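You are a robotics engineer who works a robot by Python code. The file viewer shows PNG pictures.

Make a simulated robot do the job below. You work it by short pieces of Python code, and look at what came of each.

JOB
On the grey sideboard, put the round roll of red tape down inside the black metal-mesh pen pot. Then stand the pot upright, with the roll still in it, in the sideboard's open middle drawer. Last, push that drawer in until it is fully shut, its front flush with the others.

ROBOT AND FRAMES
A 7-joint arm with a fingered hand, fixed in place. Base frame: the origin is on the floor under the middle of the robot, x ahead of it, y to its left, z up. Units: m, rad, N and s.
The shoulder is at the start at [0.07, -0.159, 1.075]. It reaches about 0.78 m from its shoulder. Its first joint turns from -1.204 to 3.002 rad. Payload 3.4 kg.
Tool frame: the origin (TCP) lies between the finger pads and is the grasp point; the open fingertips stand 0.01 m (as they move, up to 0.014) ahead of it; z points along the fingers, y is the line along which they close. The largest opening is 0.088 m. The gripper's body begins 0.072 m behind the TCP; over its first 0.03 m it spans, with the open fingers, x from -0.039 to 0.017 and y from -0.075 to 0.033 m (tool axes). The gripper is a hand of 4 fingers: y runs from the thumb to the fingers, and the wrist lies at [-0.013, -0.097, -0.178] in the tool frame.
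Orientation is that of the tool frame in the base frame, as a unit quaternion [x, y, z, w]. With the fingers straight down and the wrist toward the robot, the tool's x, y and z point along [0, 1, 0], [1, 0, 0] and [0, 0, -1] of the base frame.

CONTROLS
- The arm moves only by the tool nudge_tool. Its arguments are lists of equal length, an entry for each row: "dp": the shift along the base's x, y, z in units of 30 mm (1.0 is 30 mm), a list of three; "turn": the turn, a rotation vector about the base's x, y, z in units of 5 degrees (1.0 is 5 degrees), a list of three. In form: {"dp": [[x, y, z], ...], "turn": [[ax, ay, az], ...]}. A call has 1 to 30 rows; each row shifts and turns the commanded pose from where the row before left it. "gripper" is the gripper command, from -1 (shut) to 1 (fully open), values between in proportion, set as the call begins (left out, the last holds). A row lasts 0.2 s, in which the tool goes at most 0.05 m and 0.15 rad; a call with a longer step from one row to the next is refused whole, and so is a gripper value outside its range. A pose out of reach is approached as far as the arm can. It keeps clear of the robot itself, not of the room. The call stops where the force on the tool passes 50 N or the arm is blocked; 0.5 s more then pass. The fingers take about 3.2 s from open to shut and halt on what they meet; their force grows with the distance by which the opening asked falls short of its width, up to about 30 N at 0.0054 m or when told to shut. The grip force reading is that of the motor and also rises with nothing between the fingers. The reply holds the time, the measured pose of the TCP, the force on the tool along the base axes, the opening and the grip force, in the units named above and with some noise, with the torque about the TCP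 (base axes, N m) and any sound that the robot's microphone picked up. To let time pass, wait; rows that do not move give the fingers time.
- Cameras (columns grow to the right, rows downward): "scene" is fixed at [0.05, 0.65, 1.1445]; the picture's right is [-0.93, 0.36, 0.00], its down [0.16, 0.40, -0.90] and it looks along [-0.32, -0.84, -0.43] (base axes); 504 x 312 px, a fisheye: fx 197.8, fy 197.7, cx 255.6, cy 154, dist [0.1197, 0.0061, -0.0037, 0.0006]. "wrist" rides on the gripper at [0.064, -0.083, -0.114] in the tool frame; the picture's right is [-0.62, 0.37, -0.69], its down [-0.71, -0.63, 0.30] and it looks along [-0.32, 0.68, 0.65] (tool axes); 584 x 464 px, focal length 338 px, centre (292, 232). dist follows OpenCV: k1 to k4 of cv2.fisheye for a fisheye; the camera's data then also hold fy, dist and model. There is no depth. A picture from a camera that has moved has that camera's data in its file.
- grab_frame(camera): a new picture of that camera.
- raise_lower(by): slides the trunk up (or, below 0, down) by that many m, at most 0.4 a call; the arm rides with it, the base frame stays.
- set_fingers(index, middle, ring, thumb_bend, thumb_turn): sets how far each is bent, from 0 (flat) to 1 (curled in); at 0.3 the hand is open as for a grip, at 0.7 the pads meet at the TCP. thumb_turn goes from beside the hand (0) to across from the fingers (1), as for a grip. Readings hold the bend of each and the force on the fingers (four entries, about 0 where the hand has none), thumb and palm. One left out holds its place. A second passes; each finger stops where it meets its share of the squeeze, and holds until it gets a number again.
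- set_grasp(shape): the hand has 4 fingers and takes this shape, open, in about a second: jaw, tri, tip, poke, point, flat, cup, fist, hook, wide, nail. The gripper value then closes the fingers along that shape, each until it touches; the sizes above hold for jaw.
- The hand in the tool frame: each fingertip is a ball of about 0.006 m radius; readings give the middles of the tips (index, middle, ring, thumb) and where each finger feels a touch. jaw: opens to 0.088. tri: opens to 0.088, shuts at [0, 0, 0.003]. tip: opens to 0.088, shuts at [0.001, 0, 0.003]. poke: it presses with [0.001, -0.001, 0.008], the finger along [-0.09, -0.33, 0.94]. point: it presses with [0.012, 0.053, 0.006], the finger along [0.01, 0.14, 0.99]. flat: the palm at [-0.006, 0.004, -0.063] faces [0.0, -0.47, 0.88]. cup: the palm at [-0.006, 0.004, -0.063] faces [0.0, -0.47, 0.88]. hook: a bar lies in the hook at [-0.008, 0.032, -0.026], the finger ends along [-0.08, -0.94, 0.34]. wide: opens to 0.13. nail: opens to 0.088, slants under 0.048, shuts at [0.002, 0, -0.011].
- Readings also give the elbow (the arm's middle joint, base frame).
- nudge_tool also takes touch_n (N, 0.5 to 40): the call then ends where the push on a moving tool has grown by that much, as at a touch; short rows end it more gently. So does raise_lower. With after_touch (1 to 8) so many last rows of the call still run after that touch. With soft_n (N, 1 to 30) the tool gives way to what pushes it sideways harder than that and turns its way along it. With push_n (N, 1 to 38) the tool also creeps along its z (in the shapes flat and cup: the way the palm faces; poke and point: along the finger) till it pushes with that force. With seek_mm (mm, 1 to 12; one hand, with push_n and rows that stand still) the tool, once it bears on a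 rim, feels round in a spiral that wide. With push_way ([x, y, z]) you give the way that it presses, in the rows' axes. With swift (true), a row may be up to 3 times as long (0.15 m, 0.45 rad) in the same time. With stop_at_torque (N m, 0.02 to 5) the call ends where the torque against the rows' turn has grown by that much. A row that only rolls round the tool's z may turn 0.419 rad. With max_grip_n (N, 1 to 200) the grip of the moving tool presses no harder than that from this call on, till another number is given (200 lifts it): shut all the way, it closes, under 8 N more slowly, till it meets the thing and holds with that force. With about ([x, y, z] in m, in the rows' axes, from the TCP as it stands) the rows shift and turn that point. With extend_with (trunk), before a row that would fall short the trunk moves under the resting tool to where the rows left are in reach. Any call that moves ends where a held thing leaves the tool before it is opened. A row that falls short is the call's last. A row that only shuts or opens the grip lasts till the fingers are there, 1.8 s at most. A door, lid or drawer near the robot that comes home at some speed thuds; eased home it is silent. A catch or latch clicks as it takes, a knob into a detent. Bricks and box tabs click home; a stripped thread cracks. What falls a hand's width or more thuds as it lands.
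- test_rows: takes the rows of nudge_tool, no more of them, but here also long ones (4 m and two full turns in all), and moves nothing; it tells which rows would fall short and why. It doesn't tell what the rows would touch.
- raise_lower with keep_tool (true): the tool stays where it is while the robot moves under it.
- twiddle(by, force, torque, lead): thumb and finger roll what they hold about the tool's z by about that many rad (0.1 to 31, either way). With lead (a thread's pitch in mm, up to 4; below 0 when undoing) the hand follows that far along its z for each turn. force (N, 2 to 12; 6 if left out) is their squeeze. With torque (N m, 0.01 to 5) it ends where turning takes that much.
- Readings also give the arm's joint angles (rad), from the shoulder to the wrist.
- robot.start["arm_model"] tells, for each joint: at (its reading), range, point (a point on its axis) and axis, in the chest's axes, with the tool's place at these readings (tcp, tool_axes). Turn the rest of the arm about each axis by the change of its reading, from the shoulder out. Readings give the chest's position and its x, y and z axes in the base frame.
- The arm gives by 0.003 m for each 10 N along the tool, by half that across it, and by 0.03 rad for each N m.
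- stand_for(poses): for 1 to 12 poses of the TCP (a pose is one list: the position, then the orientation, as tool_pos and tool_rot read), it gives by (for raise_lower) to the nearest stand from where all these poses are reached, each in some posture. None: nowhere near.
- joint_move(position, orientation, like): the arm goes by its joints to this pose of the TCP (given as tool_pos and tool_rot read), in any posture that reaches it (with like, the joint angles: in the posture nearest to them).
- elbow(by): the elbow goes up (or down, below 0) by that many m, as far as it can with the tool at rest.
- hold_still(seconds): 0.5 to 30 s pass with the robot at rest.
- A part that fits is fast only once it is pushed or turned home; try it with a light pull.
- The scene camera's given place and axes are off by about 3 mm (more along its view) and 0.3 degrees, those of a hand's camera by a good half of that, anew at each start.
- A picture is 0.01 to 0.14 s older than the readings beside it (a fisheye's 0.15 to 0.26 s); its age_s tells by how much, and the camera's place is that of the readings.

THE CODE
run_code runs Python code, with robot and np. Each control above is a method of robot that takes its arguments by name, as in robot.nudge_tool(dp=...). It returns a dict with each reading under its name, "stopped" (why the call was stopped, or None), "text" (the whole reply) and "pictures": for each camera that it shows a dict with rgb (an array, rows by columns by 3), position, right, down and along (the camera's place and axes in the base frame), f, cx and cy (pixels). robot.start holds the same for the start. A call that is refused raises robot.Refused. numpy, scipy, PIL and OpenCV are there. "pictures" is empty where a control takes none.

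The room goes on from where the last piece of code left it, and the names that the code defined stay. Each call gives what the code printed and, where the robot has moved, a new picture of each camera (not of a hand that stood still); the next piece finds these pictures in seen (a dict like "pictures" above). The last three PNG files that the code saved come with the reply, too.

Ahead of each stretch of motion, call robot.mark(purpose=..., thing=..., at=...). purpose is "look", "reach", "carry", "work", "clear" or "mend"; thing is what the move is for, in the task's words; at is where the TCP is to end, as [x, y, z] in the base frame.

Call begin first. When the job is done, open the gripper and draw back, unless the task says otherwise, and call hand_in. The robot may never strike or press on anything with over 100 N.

Request:
begin()

```text
The code runs in /workdir/runs/start0.
time: 0.0
tool_pos: [0.5381, 0.1093, 1.0721]
tool_rot: [0.706, 0.708, 0.0, 0.0]
force: [0.3, 0.0, -0.2]
wrist_torque: [0.0, 0.01, -0.04]
finger_gap: 0.0874
grasp_force: 0.0
shape: jaw
bend: [0.3, 0.3, 0.3, 0.3, 0.97]
finger forces: [0.0, 0.1, 0.1, 0.0, 0.1, 0.0]
fingertips: [[0.0049, 0.0492, 0.0017], [-0.0093, 0.0498, 0.003], [-0.0231, 0.0504, -0.0007], [0.0, -0.0502, 0.0011]]
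joint angles: [2.484, -0.028, 0.922, 1.346, -1.101, -1.03, 1.152]
elbow: [0.2557, -0.1256, 1.2862]
trunk travel left (down, up): [-0.698, 0.142]
chest position: [0.0003, -0.0008, 1.0755]
chest axes: [[1.0, 0.0, -0.0007], [0.0, 1.0, 0.0004], [0.0007, -0.0004, 1.0]]
at 0 s; pictures: scene, wrist
```

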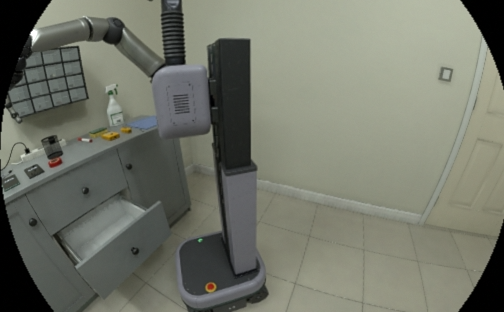

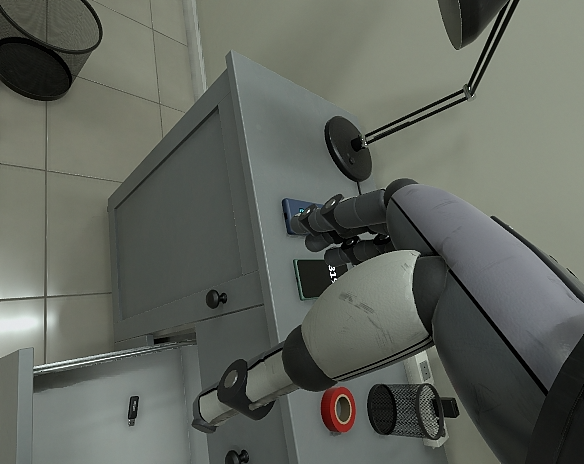

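```python
import cv2, json
from PIL import Image
s=robot.start
print(s.keys())
for k,v in s.items():
    if k not in('pictures','text'): print(k,v)
for c,p in s['pictures'].items():
    print(c,{k:v for k,v in p.items() if k!='rgb'})
def save(rgb,name,box=None,sc=3):
    im=Image.fromarray(np.asarray(rgb).astype(np.uint8))
    if box: im=im.crop(box)
    im=im.resize((int(im.width*sc),int(im.height*sc)),Image.LANCZOS); im.save(name)
save(s['pictures']['scene']['rgb'],'a.png',(0,80,220,312),5)
save(s['pictures']['wrist']['rgb'],'b.png',None,2.4)
```

```text
dict_keys(['stopped', 'text', 'time', 'tool_pos', 'tool_rot', 'force', 'wrist_torque', 'finger_gap', 'grasp_force', 'shape', 'bend', 'finger forces', 'fingertips', 'joint angles', 'elbow', 'trunk travel left (down, up)', 'chest position', 'chest axes', 'pictures', 'arm_model'])
stopped None
time 0.0
tool_pos [0.5381, 0.1093, 1.0721]
tool_rot [0.706, 0.708, 0.0, 0.0]
force [0.3, 0.0, -0.2]
wrist_torque [0.0, 0.01, -0.04]
finger_gap 0.0874
grasp_force 0.0
shape jaw
bend [0.3, 0.3, 0.3, 0.3, 0.97]
finger forces [0.0, 0.1, 0.1, 0.0, 0.1, 0.0]
fingertips [[0.0049, 0.0492, 0.0017], [-0.0093, 0.0498, 0.003], [-0.0231, 0.0504, -0.0007], [0.0, -0.0502, 0.0011]]
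joint angles [2.484, -0.028, 0.922, 1.346, -1.101, -1.03, 1.152]
elbow [0.2557, -0.1256, 1.2862]
trunk travel left (down, up) [-0.698, 0.142]
chest position [0.0003, -0.0008, 1.0755]
chest axes [[1.0, 0.0, -0.0007], [0.0, 1.0, 0.0004], [0.0007, -0.0004, 1.0]]
arm_model {'at': [2.48273, -0.02758, 0.92118, 1.34582, -1.10095, -1.02905, 1.15122], 'range': [[-1.15192, 2.96706], [-0.40143, 2.56563], [-2.56563, 2.56563], [0.03491, 2.51327], [-2.86234, 2.86234], [-2.00713, 2.00713], [-3.00197, 3.00197]], 'point': [[0.0693, -0.0918, 0.0004], [0.0693, -0.1584, 0.0004], [0.1206, -0.1561, 0.0667], [0.2536, -0.1279, 0.2105], [0.3228, -0.059, 0.2162], [0.4401, 0.0964, 0.1761], [0.4732, 0.0964, 0.1322]], 'axis': [[0.0, -1.0, 0.0004], [0.7911, -0.0002, -0.6117], [0.6114, 0.0279, 0.7908], [-0.6402, 0.6048, 0.4737], [0.5898, 0.782, -0.2014], [0.7287, -0.408, 0.55], [0.6023, -0.0004, -0.7983]], 'slides': [False, False, False, False, False, False, False], 'tcp': [0.537, 0.1089, -0.0016], 'tool_axes': [[0.0007, 1.0, 0.0001], [1.0, -0.0007, 0.0006], [0.0006, 0.0, -1.0]]}
scene {'position': array([0.05  , 0.65  , 1.1445]), 'right': array([-0.9329,  0.3602,  0.    ]), 'down': array([ 0.1555,  0.4028, -0.902 ]), 'along': array([-0.3249, -0.8414, -0.4318]), 'f': 197.8, 'cx': 255.6, 'cy': 154.0, 'fy': 197.7, 'dist': array([ 0.1197,  0.0061, -0.0037,  0.0006]), 'model': 'fisheye', 'age_s': 0.223}
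wrist {'position': array([0.4547, 0.1736, 1.1865]), 'right': array([ 0.3689, -0.62  ,  0.6924]), 'down': array([-0.6309, -0.7141, -0.3033]), 'along': array([ 0.6826, -0.3249, -0.6546]), 'f': 338.4, 'cx': 292.0, 'cy': 232.0, 'age_s': 0.044}
at 0 s; pictures: a.png, b.png
```

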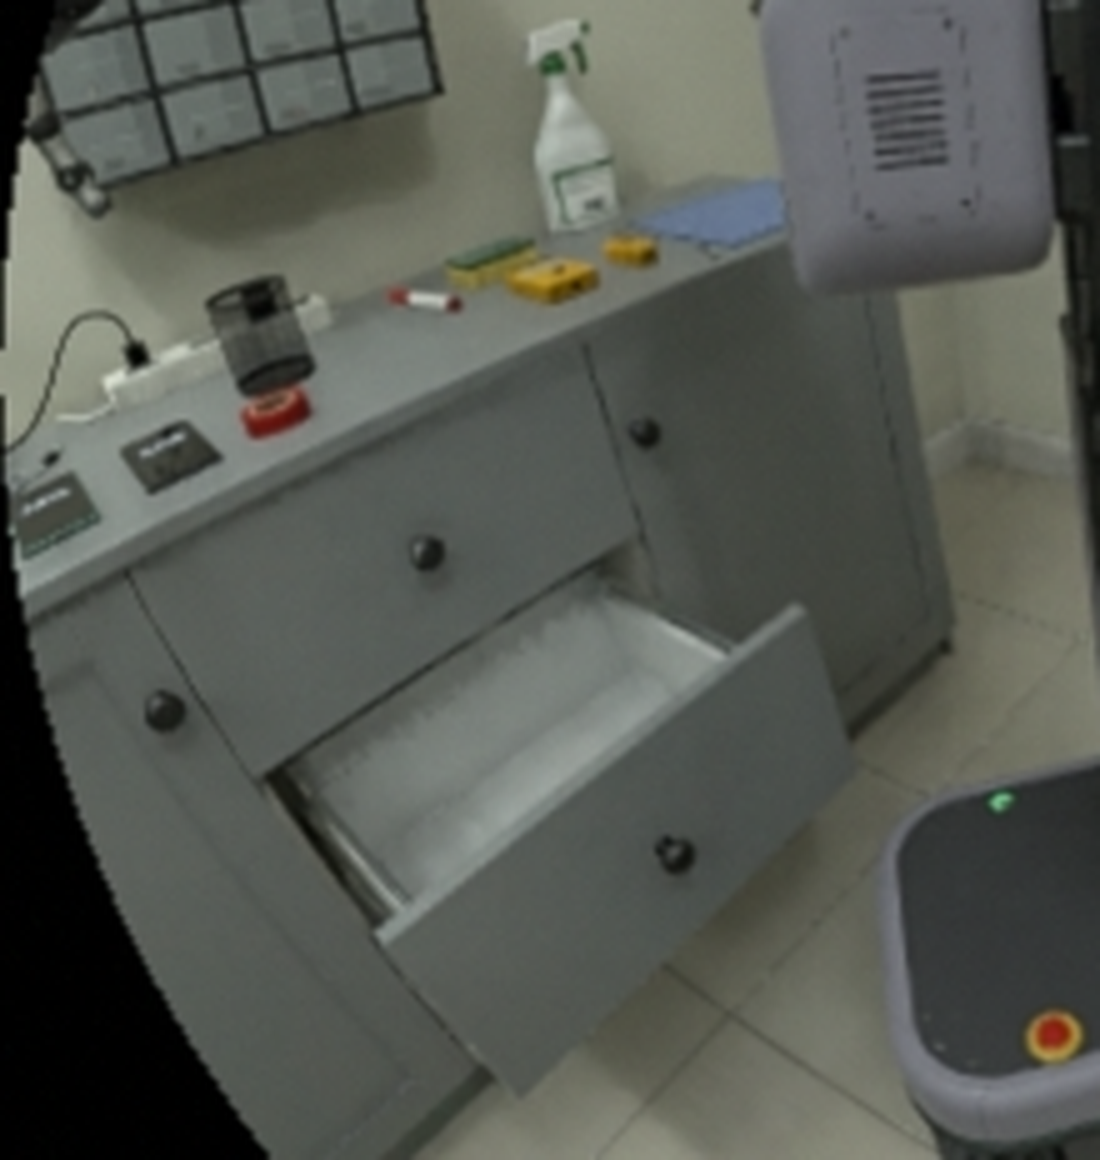

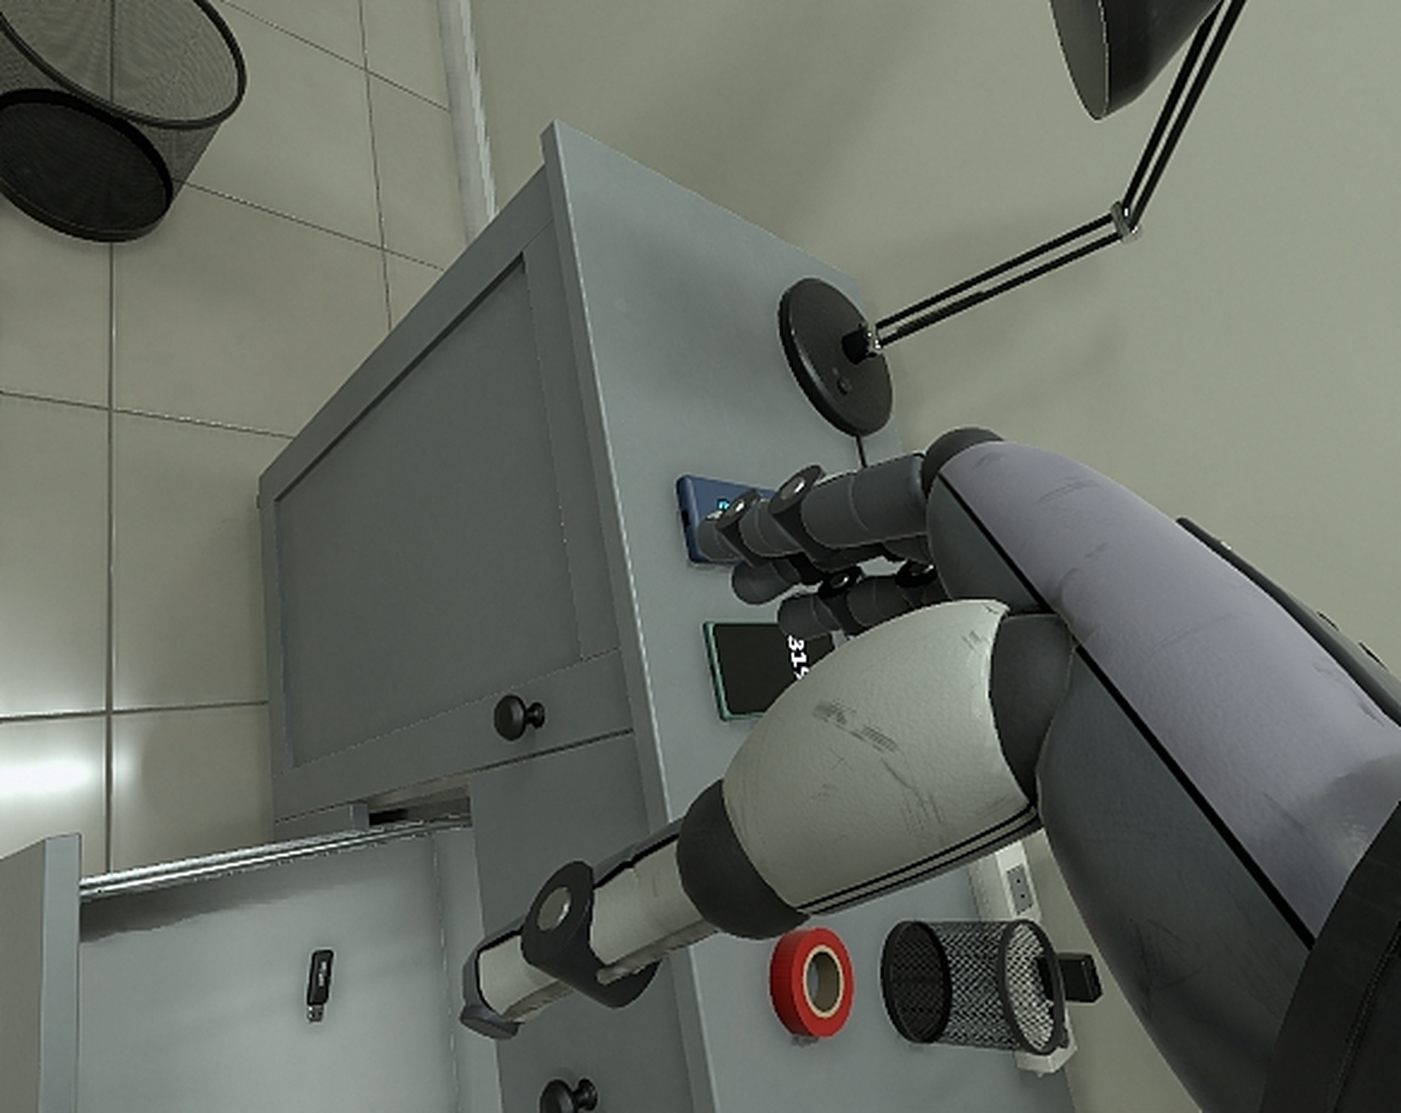

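```python
from scipy.spatial.transform import Rotation as R
from scipy.optimize import least_squares
def grab(cam,n=6):
    ps=[]
    for i in range(n):
        r=robot.grab_frame(camera=cam)
        p=r['pictures'][cam]; ps.append(p)
    q=dict(ps[-1]); q['rgb']=np.mean([p['rgb'].astype(float) for p in ps],0)
    return q
def axes(p):
    M=np.array([p['right'],p['down'],p['along']],float).T
    u,_,vt=np.linalg.svd(M); return u@vt
def ray(p,uv):
    u,v=uv
    x=(u-p['cx'])/p['f']; y=(v-p['cy'])/p.get('fy',p['f'])
    if p.get('model')=='fisheye':
        td=np.hypot(x,y); k=p['dist']; t=td
        for i in range(30):
            f=t*(1+k[0]*t**2+k[1]*t**4+k[2]*t**6+k[3]*t**8)-td
            df=1+3*k[0]*t**2+5*k[1]*t**4+7*k[2]*t**6+9*k[3]*t**8
            t-=f/df
        d=np.array([np.sin(t)*x/td,np.sin(t)*y/td,np.cos(t)])
    else:
        d=np.array([x,y,1.]); d/=np.linalg.norm(d)
    return np.array(p['position'],float), axes(p)@d
def proj(p,P):
    P=np.atleast_2d(P); c=(P-np.array(p['position']))@axes(p)
    if p.get('model')=='fisheye':
        r=np.hypot(c[:,0],c[:,1]); t=np.arctan2(r,c[:,2]); k=p['dist']
        td=t*(1+k[0]*t**2+k[1]*t**4+k[2]*t**6+k[3]*t**8)
        return np.c_[p['cx']+p['f']*td*c[:,0]/r,p['cy']+p['fy']*td*c[:,1]/r]
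    return np.c_[p['cx']+p['f']*c[:,0]/c[:,2],p['cy']+p['f']*c[:,1]/c[:,2]]
def tri(*obs):
    A=np.zeros((3,3));b=np.zeros(3)
    rs=[ray(p,uv) for p,uv in obs]
    for o,d in rs:
        M=np.eye(3)-np.outer(d,d);A+=M;b+=M@o
    X=np.linalg.solve(A,b)
    return X.round(4),[round(float(np.linalg.norm(np.cross(X-o,d))),4) for o,d in rs]
def onp(p,uv,val,ax=2):
    o,d=ray(p,uv); return (o+d*(val-o[ax])/d[ax]).round(4)
from PIL import ImageDraw
def zoom(p,name,box,sc=8,curves=(),grid=10,gamma=1.0):
    rgb=np.clip(255*(np.asarray(p['rgb'],float)/255)**gamma,0,255)
    im=Image.fromarray(rgb.astype(np.uint8)).crop(box)
    im=im.resize((int(im.width*sc),int(im.height*sc)),Image.BICUBIC)
    d=ImageDraw.Draw(im)
    T=lambda u,v:((u+.5-box[0])*sc,(v+.5-box[1])*sc)
    if grid:
        for u in range((box[0]//grid+1)*grid,box[2],grid):
            x,_=T(u,0); d.line([(x,0),(x,8)],fill='yellow'); d.text((x-8,9),str(u),fill='yellow')
        for v in range((box[1]//grid+1)*grid,box[3],grid):
            _,y=T(0,v); d.line([(0,y),(8,y)],fill='yellow'); d.text((10,y-5),str(v),fill='yellow')
    cols=['cyan','lime','magenta','orange','white']
    for i,c in enumerate(curves):
        for u,v in proj(p,c):
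            x,y=T(u,v); d.ellipse([x-1,y-1,x+1,y+1],fill=cols[i%5])
    im.save(name)
def circ(c,r,n=60):
    a=np.linspace(0,2*np.pi,n,endpoint=False); return np.c_[c[0]+r*np.cos(a),c[1]+r*np.sin(a),np.full(n,c[2])]
S0=grab('scene',10); W0=grab('wrist',10)
zoom(S0,'a.png',(20,120,100,190),14)
zoom(W0,'b.png',(300,360,480,464),8)
zoom(S0,'c.png',(20,160,200,312),7)
```

```text
at 0 s; pictures: a.png, b.png, c.png
```

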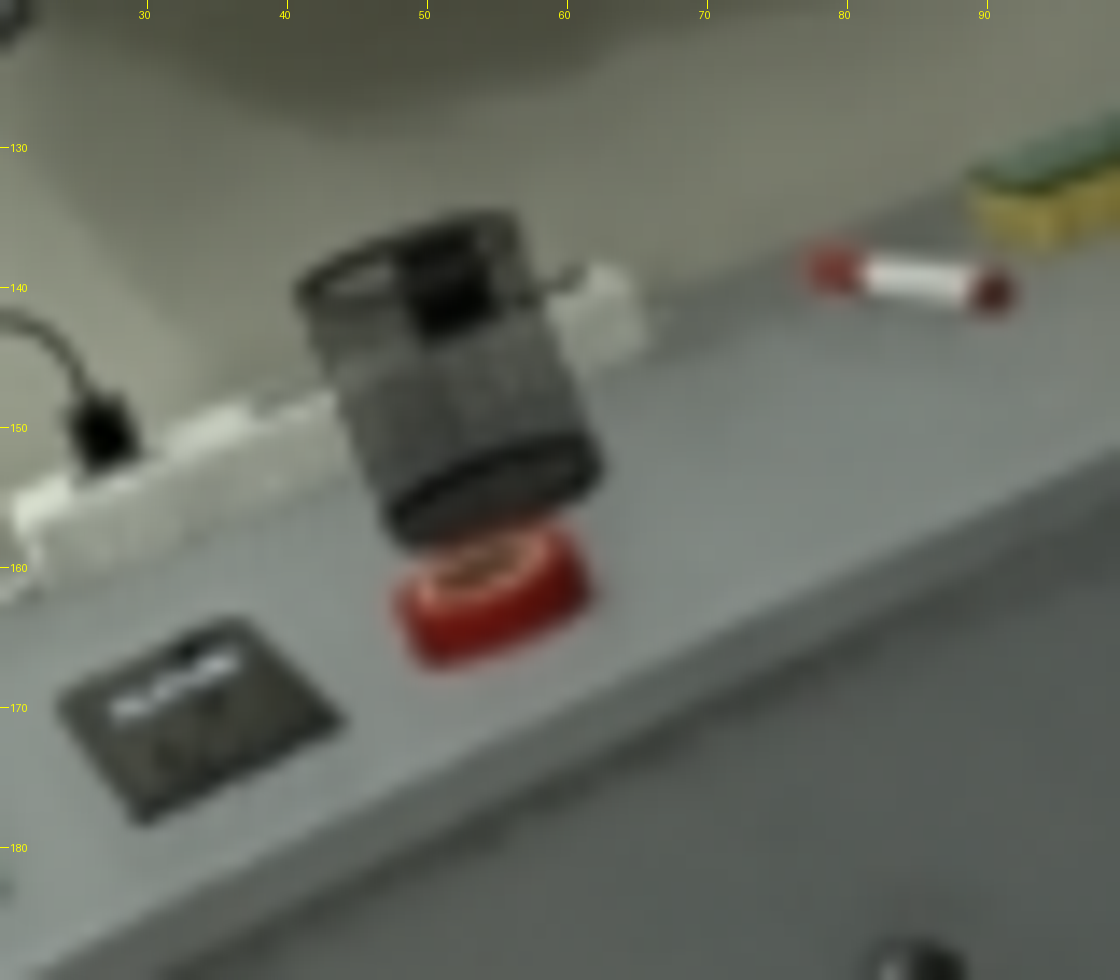

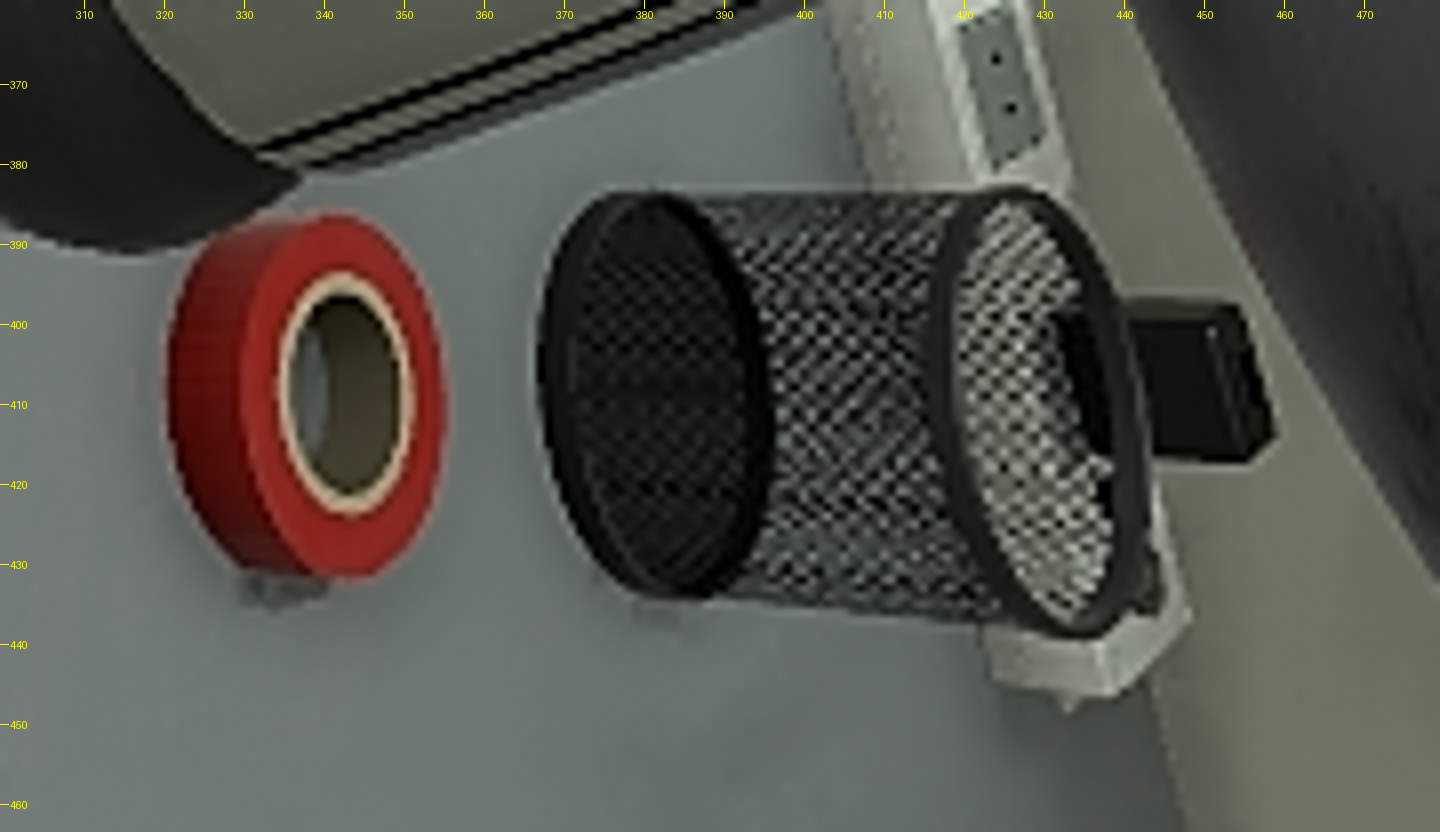

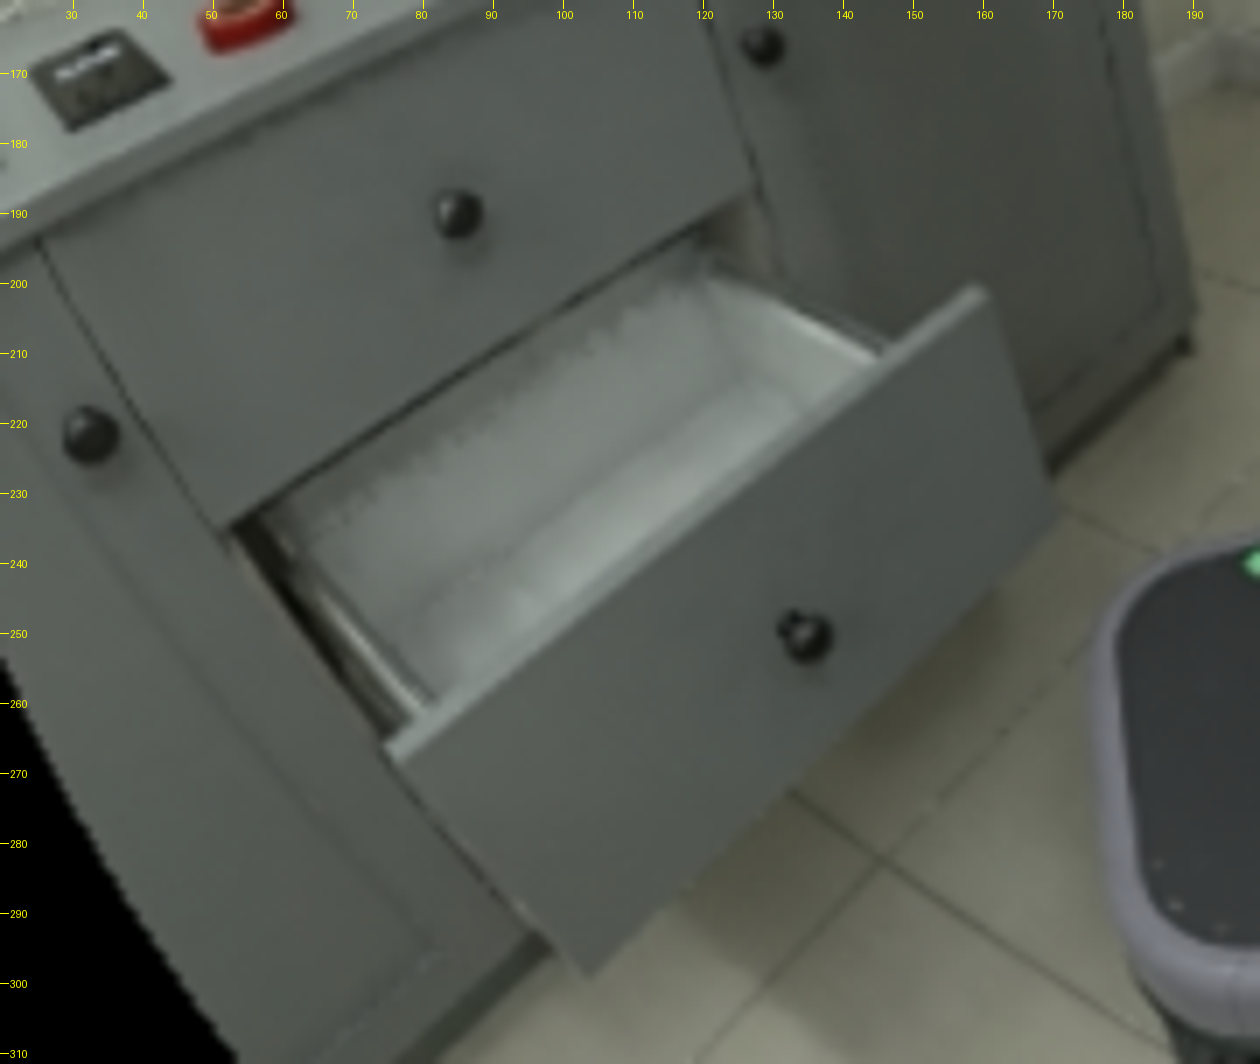

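```python
print('tape top',tri((S0,(54,159.8)),(W0,(342.6,408.8))))
print('pot bottom',tri((S0,(55,154.3)),(W0,(381.5,409))))
print('pot top',tri((S0,(48.7,138)),(W0,(429.3,411))))
print('door knob',tri((S0,(32.5,221.7)),(W0,(213,298.5))))
print('top drawer knob',tri((S0,(85,190)),(W0,(232.5,458))))
print('drawer front top-left inner',tri((S0,(74.3,266)),(W0,(32.5,347))))
print('drawer front top-left outer',tri((S0,(76.5,268.5)),(W0,(19,349.5))))
print('top drawer bottom-left',tri((S0,(52,235)),(W0,(195,321))))
print('green phone',tri((S0,(5.5,191.5)),(W0,(293,259))),tri((S0,(20.3,183.5)),(W0,(300,300))))
zoom(W0,'a.png',(0,300,300,464),5,gamma=0.8)
zoom(S0,'b.png',(0,0,180,180),7,gamma=0.8)
```

```text
tape top (array([ 0.6579, -0.218 ,  0.8343]), [0.001, 0.001])
pot bottom (array([ 0.7142, -0.3221,  0.8238]), [0.0007, 0.0007])
pot top (array([ 0.7136, -0.3201,  0.9095]), [0.0009, 0.0009])
door knob (array([ 0.7347, -0.0137,  0.6709]), [0.0023, 0.0023])
top drawer knob (array([ 0.5565, -0.1896,  0.6748]), [0.0013, 0.0013])
drawer front top-left inner (array([0.5479, 0.1298, 0.5515]), [0.0025, 0.0025])
drawer front top-left outer (array([0.537 , 0.1402, 0.5485]), [0.0027, 0.0027])
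top drawer bottom-left (array([ 0.7311, -0.0549,  0.5545]), [0.0024, 0.0024])
green phone (array([ 0.8095, -0.0412,  0.8075]), [0.0002, 0.0002]) (array([ 0.7604, -0.0855,  0.8099]), [0.002, 0.002])
at 0 s; pictures: a.png, b.png
```

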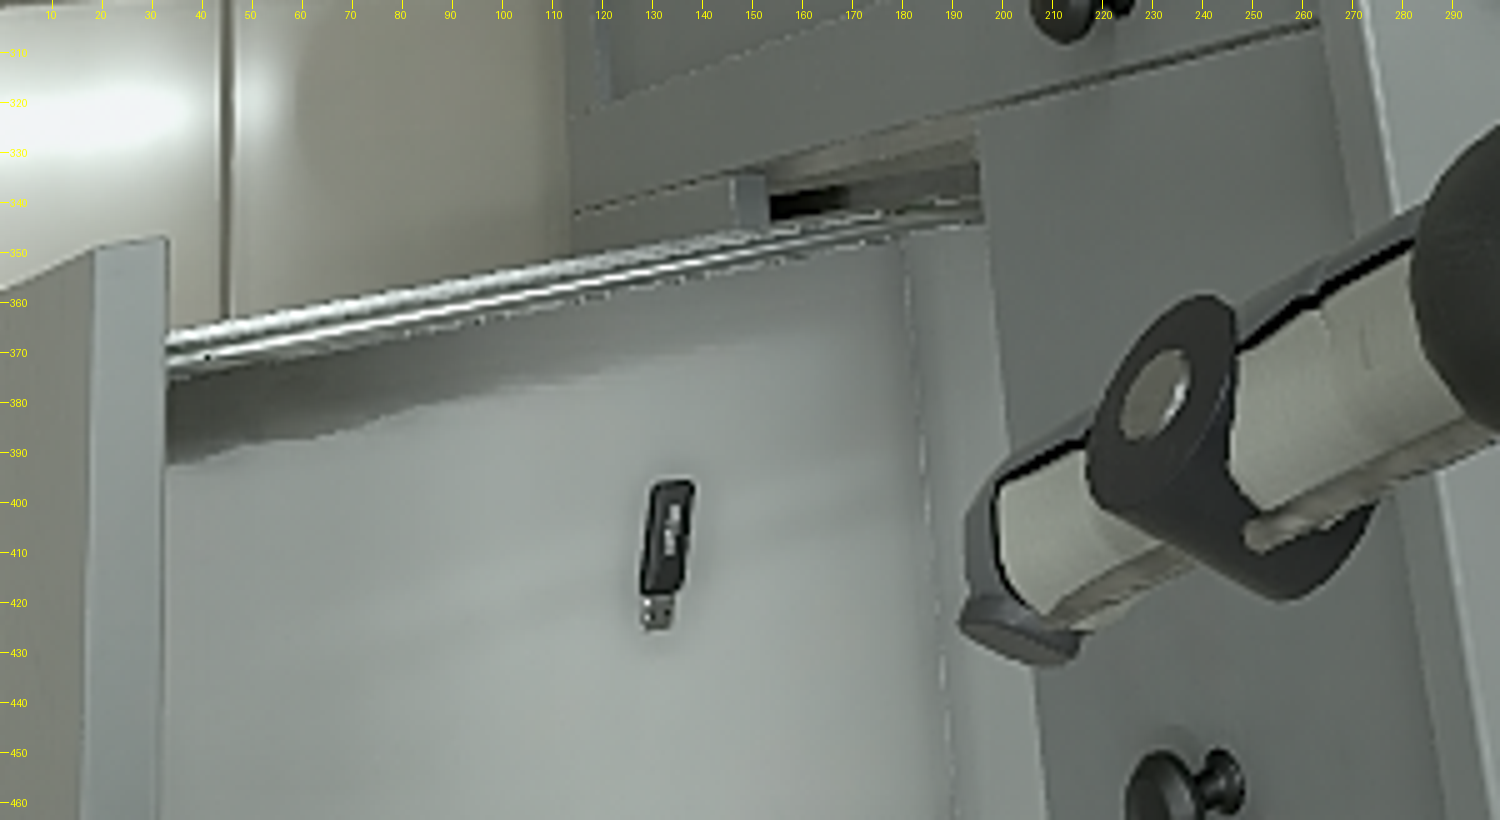

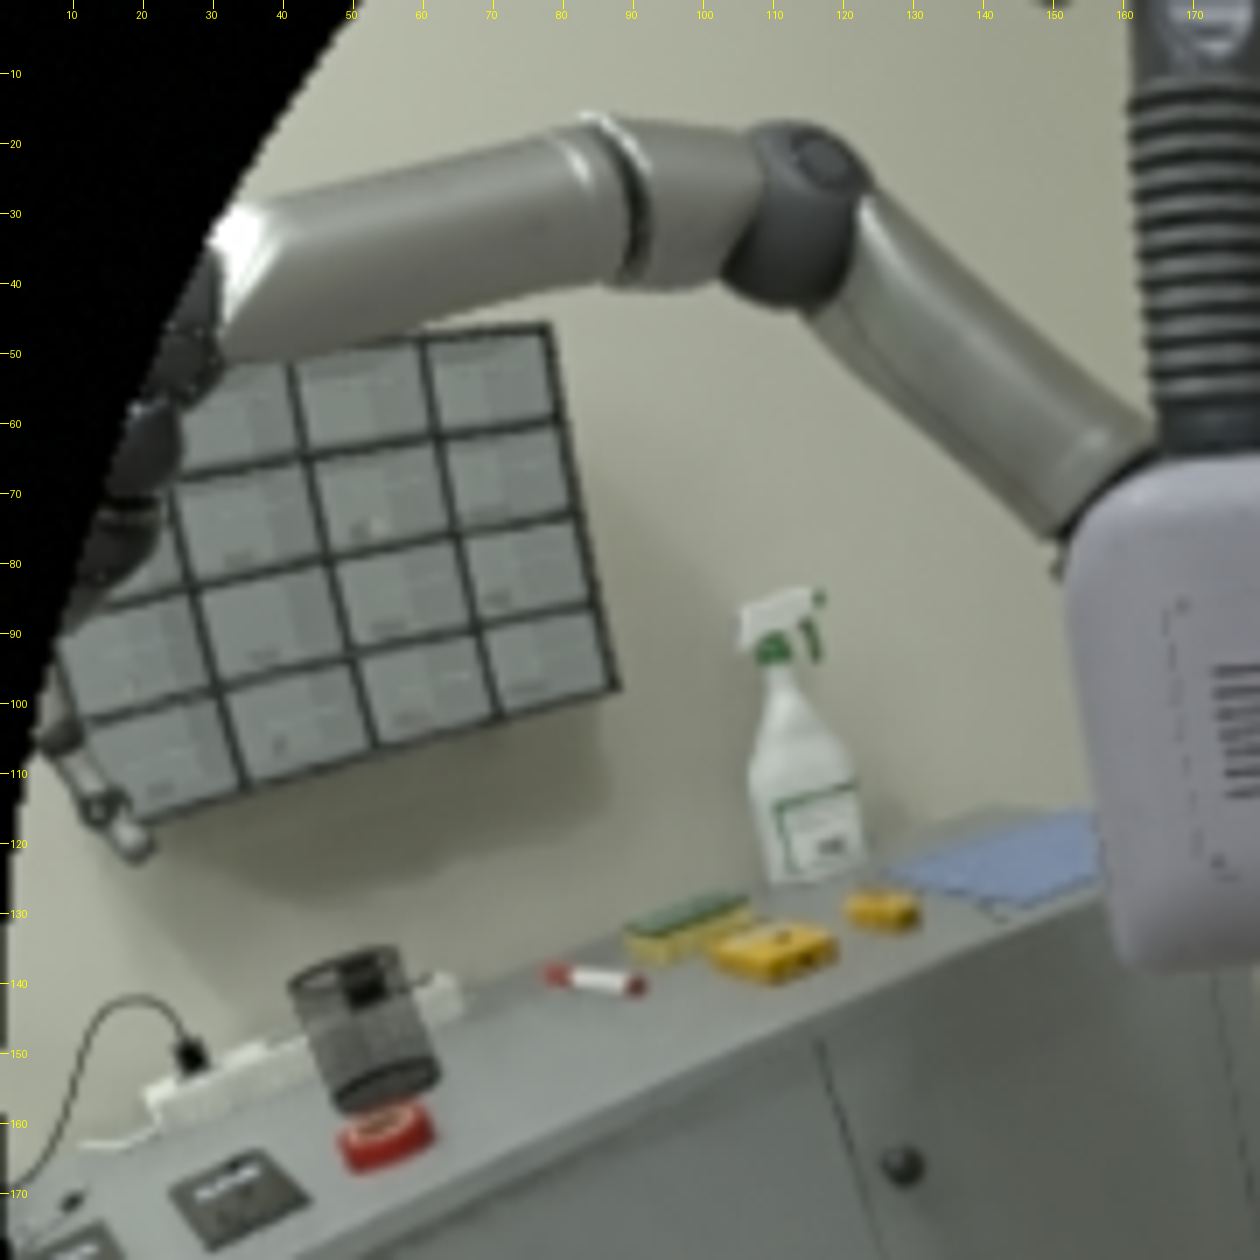

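```python
def Z(pts,box,sc): return [(x/sc+box[0]-.5,y/sc+box[1]-.5) for x,y in pts]
def fitc(p,uvs,z):
    P=np.array([onp(p,uv,z) for uv in uvs])[:,:2]
    r=least_squares(lambda a:np.linalg.norm(P-a[:2],axis=1)-a[2],[*P.mean(0),0.03])
    return r.x.round(4),np.abs(r.fun).max().round(4)
b=(300,360)
tape_o=Z([(330,214),(400,255),(440,340),(447,420),(425,520),(350,577),(290,535),(250,450),(240,370),(265,265)],b,8)
tape_i=Z([(340,292),(385,330),(402,400),(385,470),(348,495),(305,455),(290,390),(305,320)],b,8)
pot_to=Z([(1015,186),(1085,230),(1130,340),(1150,470),(1135,580),(1075,640),(1000,600),(945,500),(925,370),(945,250)],b,8)
pot_ti=Z([(1012,202),(1065,245),(1100,340),(1115,470),(1108,560),(1068,620),(1015,580),(970,490),(952,370),(965,260)],b,8)
pot_b=Z([(625,190),(570,235),(538,340),(545,440),(580,535),(630,588),(665,599)],b,8)
tape_b=Z([(230,232),(185,280),(166,370),(180,460),(225,540),(270,572)],b,8)
print('tape o',fitc(W0,tape_o,0.8343),'i',fitc(W0,tape_i,0.8343))
for z in (0.812,0.815,0.818): print(z,'tape b',fitc(W0,tape_b,z),'pot b',fitc(W0,pot_b,z))
print('pot top',fitc(W0,pot_to,0.9095),fitc(W0,pot_ti,0.9095))
# top edge
for uv in [(231,50.5),(254,200),(272,305),(287,394),(297,456)]: print(onp(W0,uv,0.815))
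for uv in Z([(40,975),(560,705),(1115,452)],(20,120),14): print('s',onp(S0,uv,0.815))
print('drawer front top',[onp(S0,uv,0.55) for uv in [(74.3,266),(76.5,268.5),(158,200),(160.5,201.3)]],[onp(W0,uv,0.55) for uv in [(32.5,347),(19,349.5),(31.5,460),(16,460)]])
```

```text
tape o (array([ 0.6584, -0.2194,  0.0297]), np.float64(0.001)) i (array([ 0.6579, -0.2193,  0.0163]), np.float64(0.0003))
0.812 tape b (array([ 0.6604, -0.2239,  0.0294]), np.float64(0.0009)) pot b (array([ 0.7214, -0.3347,  0.0394]), np.float64(0.0009))
0.815 tape b (array([ 0.6588, -0.2208,  0.0293]), np.float64(0.0009)) pot b (array([ 0.7193, -0.3306,  0.039 ]), np.float64(0.001))
0.818 tape b (array([ 0.6571, -0.2176,  0.029 ]), np.float64(0.0008)) pot b (array([ 0.7171, -0.3265,  0.0387]), np.float64(0.0009))
pot top (array([ 0.7152, -0.3224,  0.0418]), np.float64(0.0032)) (array([ 0.7145, -0.3205,  0.0335]), np.float64(0.0025))
[1.0296 0.2759 0.815 ]
[0.8247 0.0745 0.815 ]
[ 0.7108 -0.0423  0.815 ]
[ 0.6267 -0.128   0.815 ]
[ 0.5736 -0.181   0.815 ]
s [ 0.7051 -0.0215  0.815 ]
s [ 0.5985 -0.1397  0.815 ]
s [ 0.4634 -0.2727  0.815 ]
drawer front top [array([0.5512, 0.1301, 0.55  ]), array([0.5379, 0.1431, 0.55  ]), array([ 0.2363, -0.1939,  0.55  ]), array([ 0.2233, -0.1793,  0.55  ])] [array([0.5462, 0.1281, 0.55  ]), array([0.5348, 0.1385, 0.55  ]), array([0.4426, 0.0233, 0.55  ]), array([0.4353, 0.0393, 0.55  ])]
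at 0 s; pictures: none, as the robot has not moved
```

```python
def toolcam(p,r):
    Rt=R.from_quat(r['tool_rot']).as_matrix(); t=np.array(r['tool_pos'])
    q=dict(p); q['position']=Rt.T@(np.array(p['position'])-t)
    for k in('right','down','along'): q[k]=Rt.T@np.array(p[k])
    return q
WT=toolcam(W0,s)
print({k:np.round(v,4) for k,v in WT.items() if k in('position','right','down','along')})
def ball(p,c,r,n=40):
    d=np.array(c)-p['position']; d/=np.linalg.norm(d); a=np.cross(d,[0,0,1.]); a/=np.linalg.norm(a); b=np.cross(d,a)
    t=np.linspace(0,2*np.pi,n); return np.array(c)+r*(np.outer(np.cos(t),a)+np.outer(np.sin(t),b))
zoom(WT,'a.png',(170,160,470,450),4.5,[ball(WT,c,0.006) for c in s['fingertips']],gamma=0.7)
pot_mid=Z([(1013,194),(1075,237),(1115,340),(1132,470),(1122,570),(1072,630),(1007,590),(957,495),(938,370),(955,255)],(300,360),8)
for z in (0.900,0.903,0.906,0.9095): print(z,fitc(W0,pot_mid,z))
pc=np.array([0.7188,-0.3295])
cv=[circ([*pc,0.816],0.039),circ([*pc,0.904],0.0385),circ([0.6584,-0.2194,0.8343],0.0295),circ([0.6584,-0.2194,0.816],0.0295)]
zoom(W0,'b.png',(300,360,480,464),8,cv,gamma=0.7); zoom(S0,'c.png',(20,120,100,190),12,cv)
```

```text
{'position': array([ 0.0645, -0.0832, -0.1144]), 'right': array([-0.621 ,  0.3671, -0.6924]), 'down': array([-0.7123, -0.6329,  0.3033]), 'along': array([-0.3268,  0.6817,  0.6546])}
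0.9 (array([ 0.7237, -0.3383,  0.0389]), np.float64(0.0017))
0.903 (array([ 0.7209, -0.3329,  0.0385]), np.float64(0.0017))
0.906 (array([ 0.718 , -0.3276,  0.0381]), np.float64(0.0017))
0.9095 (array([ 0.7147, -0.3214,  0.0376]), np.float64(0.0016))
at 0 s; pictures: a.png, b.png, c.png
```

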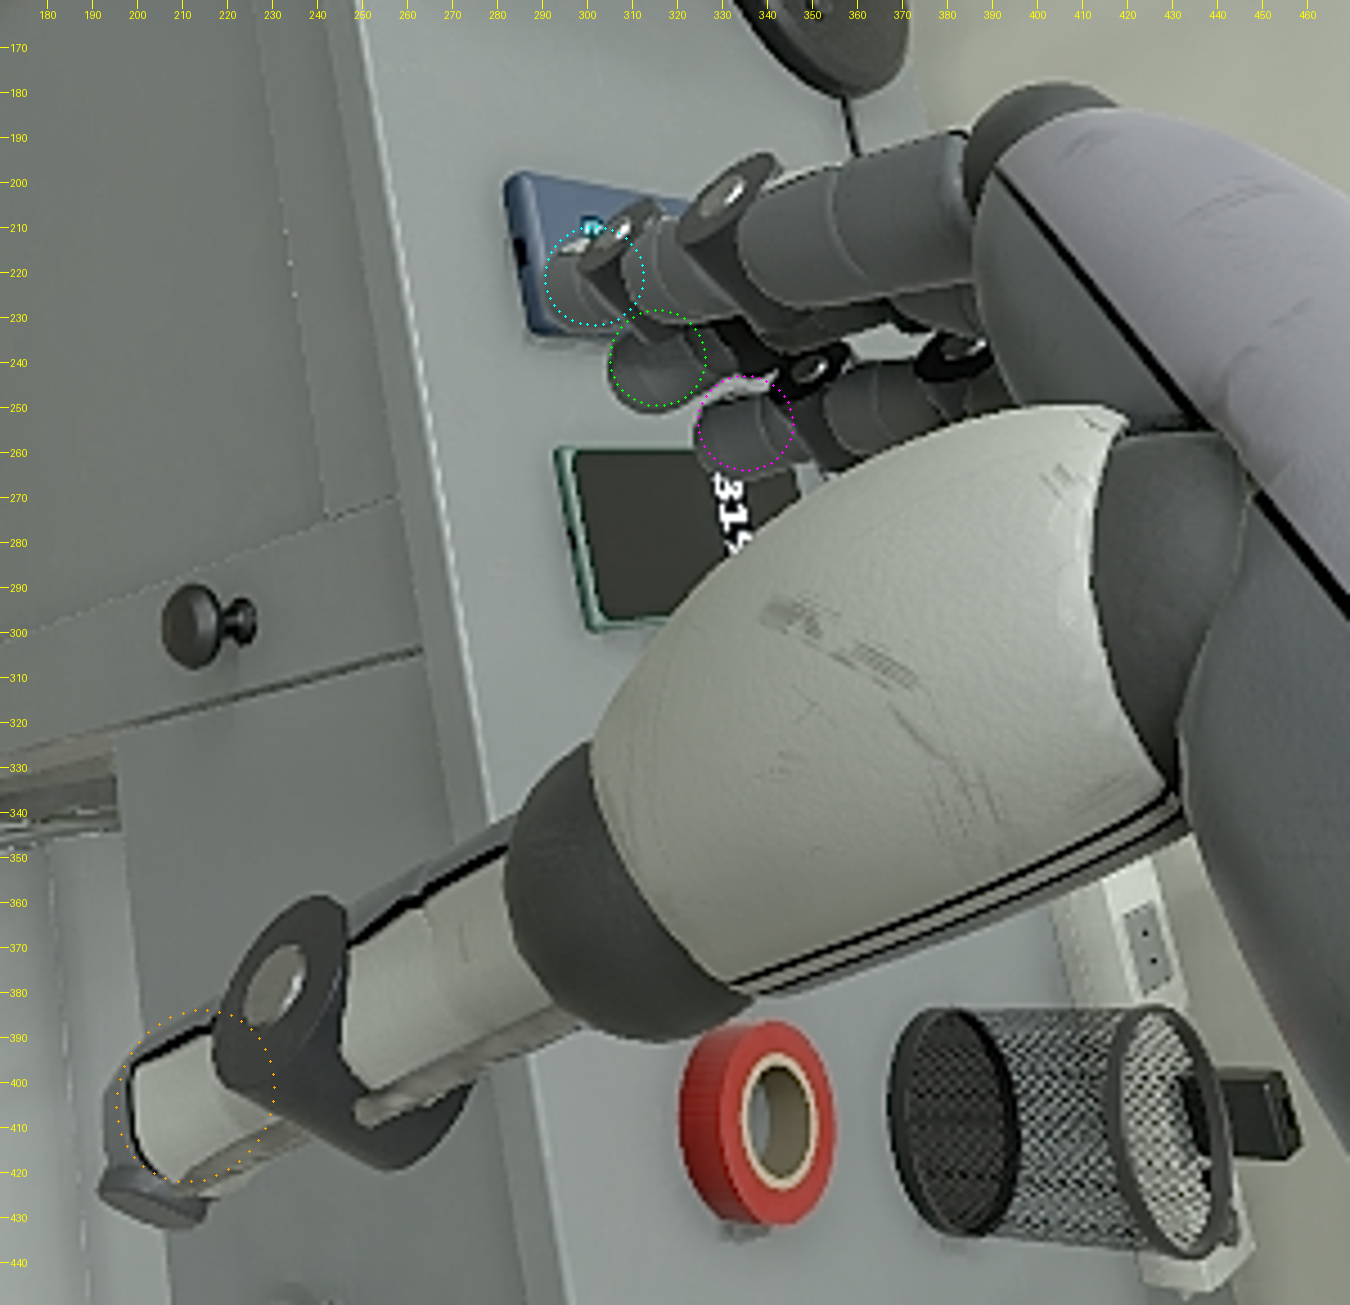

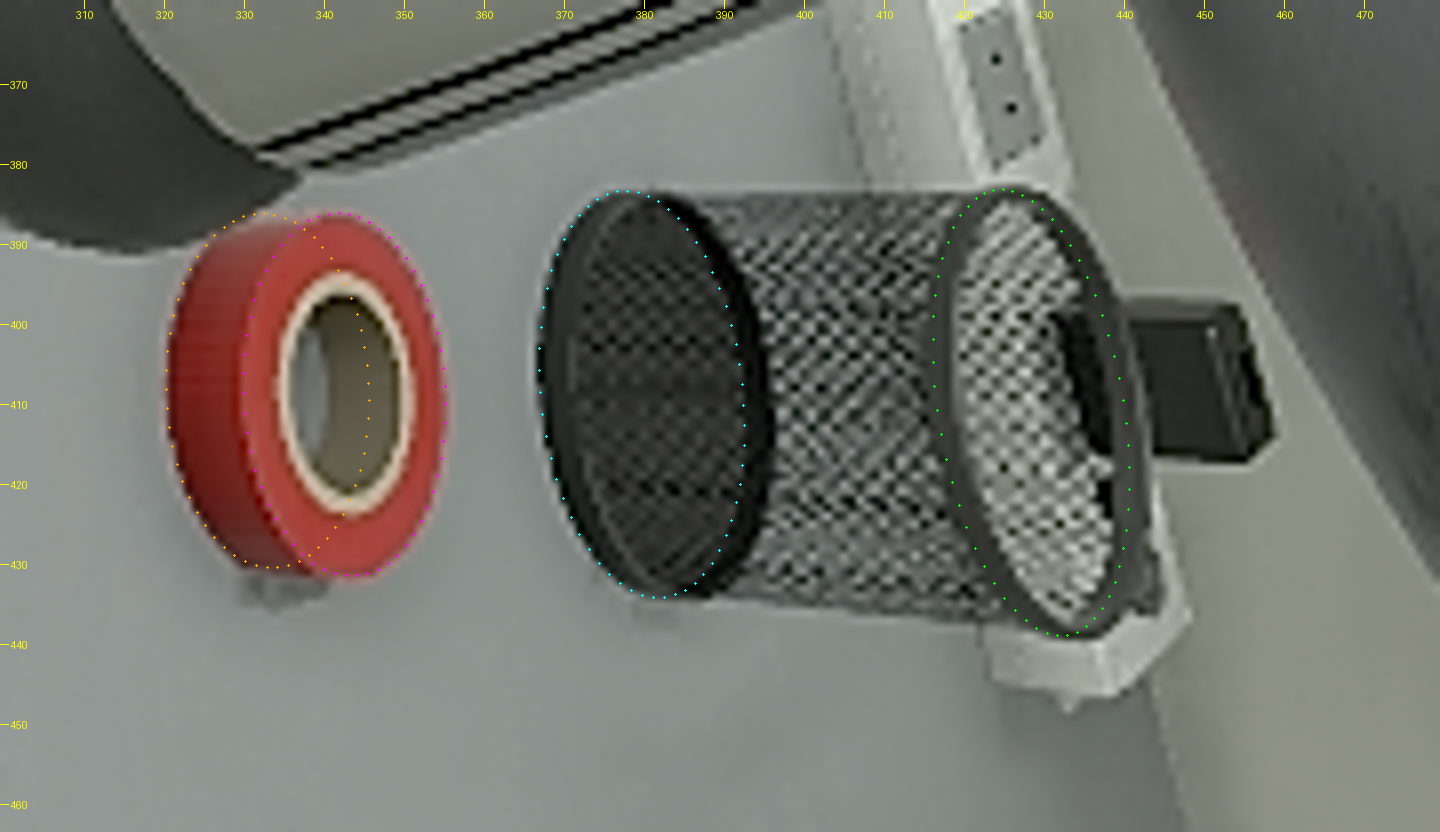

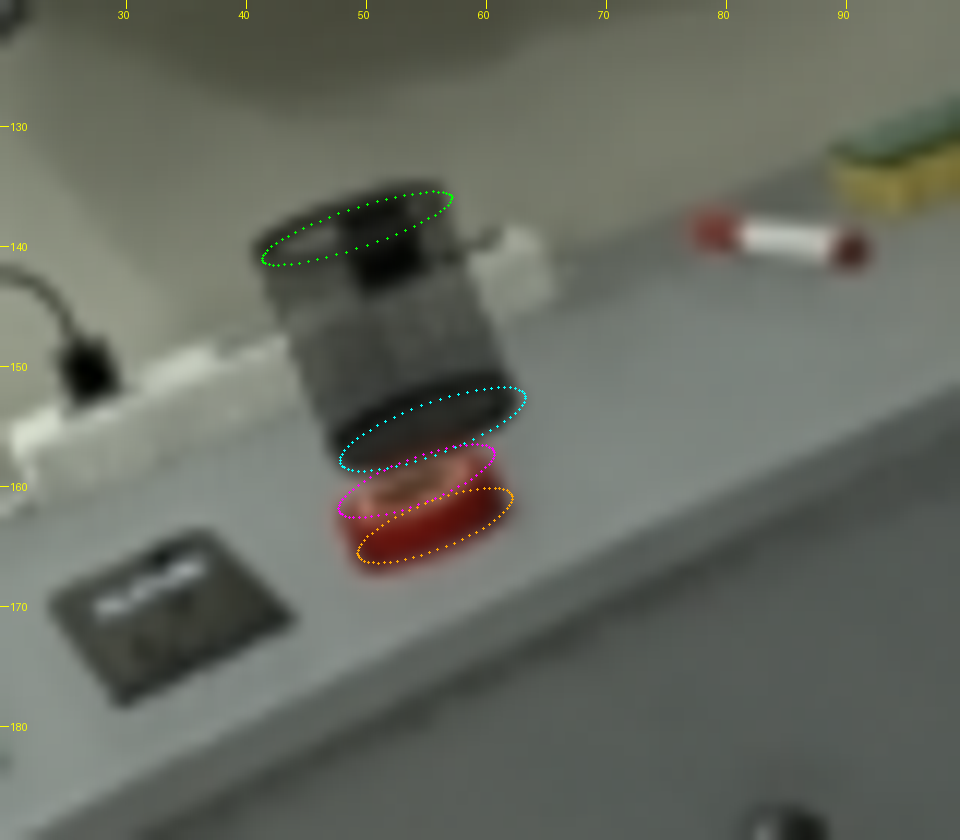

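```python
b=(170,160)
for n,pt,xs in [('thumb IP cap',(275,985),(0.006,0.008,0.01)),('thumb MCP',(650,890),(-0.003,0,0.003)),('thenar mid',(950,660),(-0.003,0,0.003)),('thumb CMC',(1200,600),(-0.003,0,0.003)),('idx DIP',(620,230),(0.011,0.013)),('idx PIP',(727,193),(0.013,0.015,0.017)),('idx MCP',(1060,170),(0.008,0.01,0.012))]:
    uv=Z([pt],b,4.5)[0]
    print(n,[onp(WT,uv,x,0) for x in xs])
# sideboard frame
e=np.array([1.0296-0.5736,0.2759+0.181,0]); e/=np.linalg.norm(e); nout=np.array([-e[1],e[0],0])
print(e,nout,np.degrees(np.arctan2(e[1],e[0])))
def sb(P): P=np.array(P); return np.array([P@e,P@nout,P[2]]).round(4)
for n,P in dict(edge=[0.7108,-0.0423,.815],knobtop=[0.5565,-0.1896,0.6748],tdbl=[0.7311,-0.0549,0.5545],dfi=[0.5479,0.1298,0.5515],dfo=[0.537,0.1402,0.5485],dri=[0.2363,-0.1939,0.55],dro=[0.2233,-0.1793,0.55],tape=[0.6584,-0.2194,0.8343],pot=[0.718,-0.328,0.9]).items(): print(n,sb(P))
def onn(p,uv,val,n=nout):
    o,d=ray(p,uv); return o+d*(val-o@n)/(d@n)
print('front bottom',sb(onn(S0,(103,299),-0.281)),sb(onn(S0,(170.5,233),-0.281)))
print('knob',sb(onn(S0,(135,250.7),-0.258)))
print('drawer back-bottom', [sb(onp(W0,(183,390),z)) for z in (0.32,0.34,0.36)],[sb(onp(S0,(100,232),z)) for z in (0.32,0.34,0.36)])
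print('usb',[sb(onp(W0,(132,410),z)) for z in (0.34,)])
print('wall',[sb(onp(W0,uv,0.815)) for uv in [(357,116),(446,455)]])
for nn in (-0.80,-0.85,-0.9): print('organiser',sb(onn(S0,(87.5,98),nn)),sb(onn(S0,(20,117),nn)),sb(onn(S0,(77.5,46),nn)))
```

```text
thumb IP cap [array([ 0.006 , -0.045 , -0.0123]), array([ 0.008 , -0.0463, -0.0158]), array([ 0.01  , -0.0476, -0.0192])]
thumb MCP [array([-0.003 , -0.0328, -0.0371]), array([ 0.    , -0.035 , -0.0405]), array([ 0.003 , -0.0373, -0.044 ])]
thenar mid [array([-0.003 , -0.0164, -0.0579]), array([ 0.    , -0.0193, -0.0604]), array([ 0.003 , -0.0223, -0.063 ])]
thumb CMC [array([-0.003 , -0.0152, -0.0755]), array([ 0.    , -0.0183, -0.0773]), array([ 0.003 , -0.0213, -0.079 ])]
idx DIP [array([ 0.011 ,  0.0443, -0.01  ]), array([ 0.013 ,  0.0396, -0.0139])]
idx PIP [array([ 0.013 ,  0.0363, -0.0304]), array([ 0.015 ,  0.0316, -0.0336]), array([ 0.017 ,  0.027 , -0.0369])]
idx MCP [array([ 0.008 ,  0.0233, -0.0663]), array([ 0.01  ,  0.0196, -0.068 ]), array([ 0.012 ,  0.0158, -0.0697])]
[0.70640932 0.70780355 0.        ] [-0.70780355  0.70640932  0.        ] 45.05648612647102
edge [ 0.4722 -0.533   0.815 ]
knobtop [ 0.2589 -0.5278  0.6748]
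tdbl [ 0.4776 -0.5563  0.5545]
dfi [ 0.4789 -0.2961  0.5515]
dfo [ 0.4786 -0.2811  0.5485]
dri [ 0.0297 -0.3042  0.55  ]
dro [ 0.0308 -0.2847  0.55  ]
tape [ 0.3098 -0.621   0.8343]
pot [ 0.275  -0.7399  0.9   ]
front bottom [ 0.481  -0.281   0.3285] [ 0.0348 -0.281   0.3342]
knob [ 0.2567 -0.258   0.4392]
drawer back-bottom [array([ 0.3297, -0.6366,  0.32  ]), array([ 0.3324, -0.6265,  0.34  ]), array([ 0.3351, -0.6164,  0.36  ])] [array([ 0.2509, -0.6763,  0.32  ]), array([ 0.2568, -0.6496,  0.34  ]), array([ 0.2627, -0.6229,  0.36  ])]
usb [array([ 0.3226, -0.5051,  0.34  ])]
wall [array([ 0.928 , -0.9349,  0.815 ]), array([ 0.1302, -0.9354,  0.815 ])]
organiser [ 0.008  -0.8     1.0353] [ 0.3607 -0.8     1.0343] [ 0.0083 -0.8     1.3151]
organiser [-0.0119 -0.85    1.0308] [ 0.3552 -0.85    1.0298] [-0.0116 -0.85    1.3221]
organiser [-0.0318 -0.9     1.0263] [ 0.3497 -0.9     1.0253] [-0.0315 -0.9     1.3291]
at 0 s; pictures: none, as the robot has not moved
```

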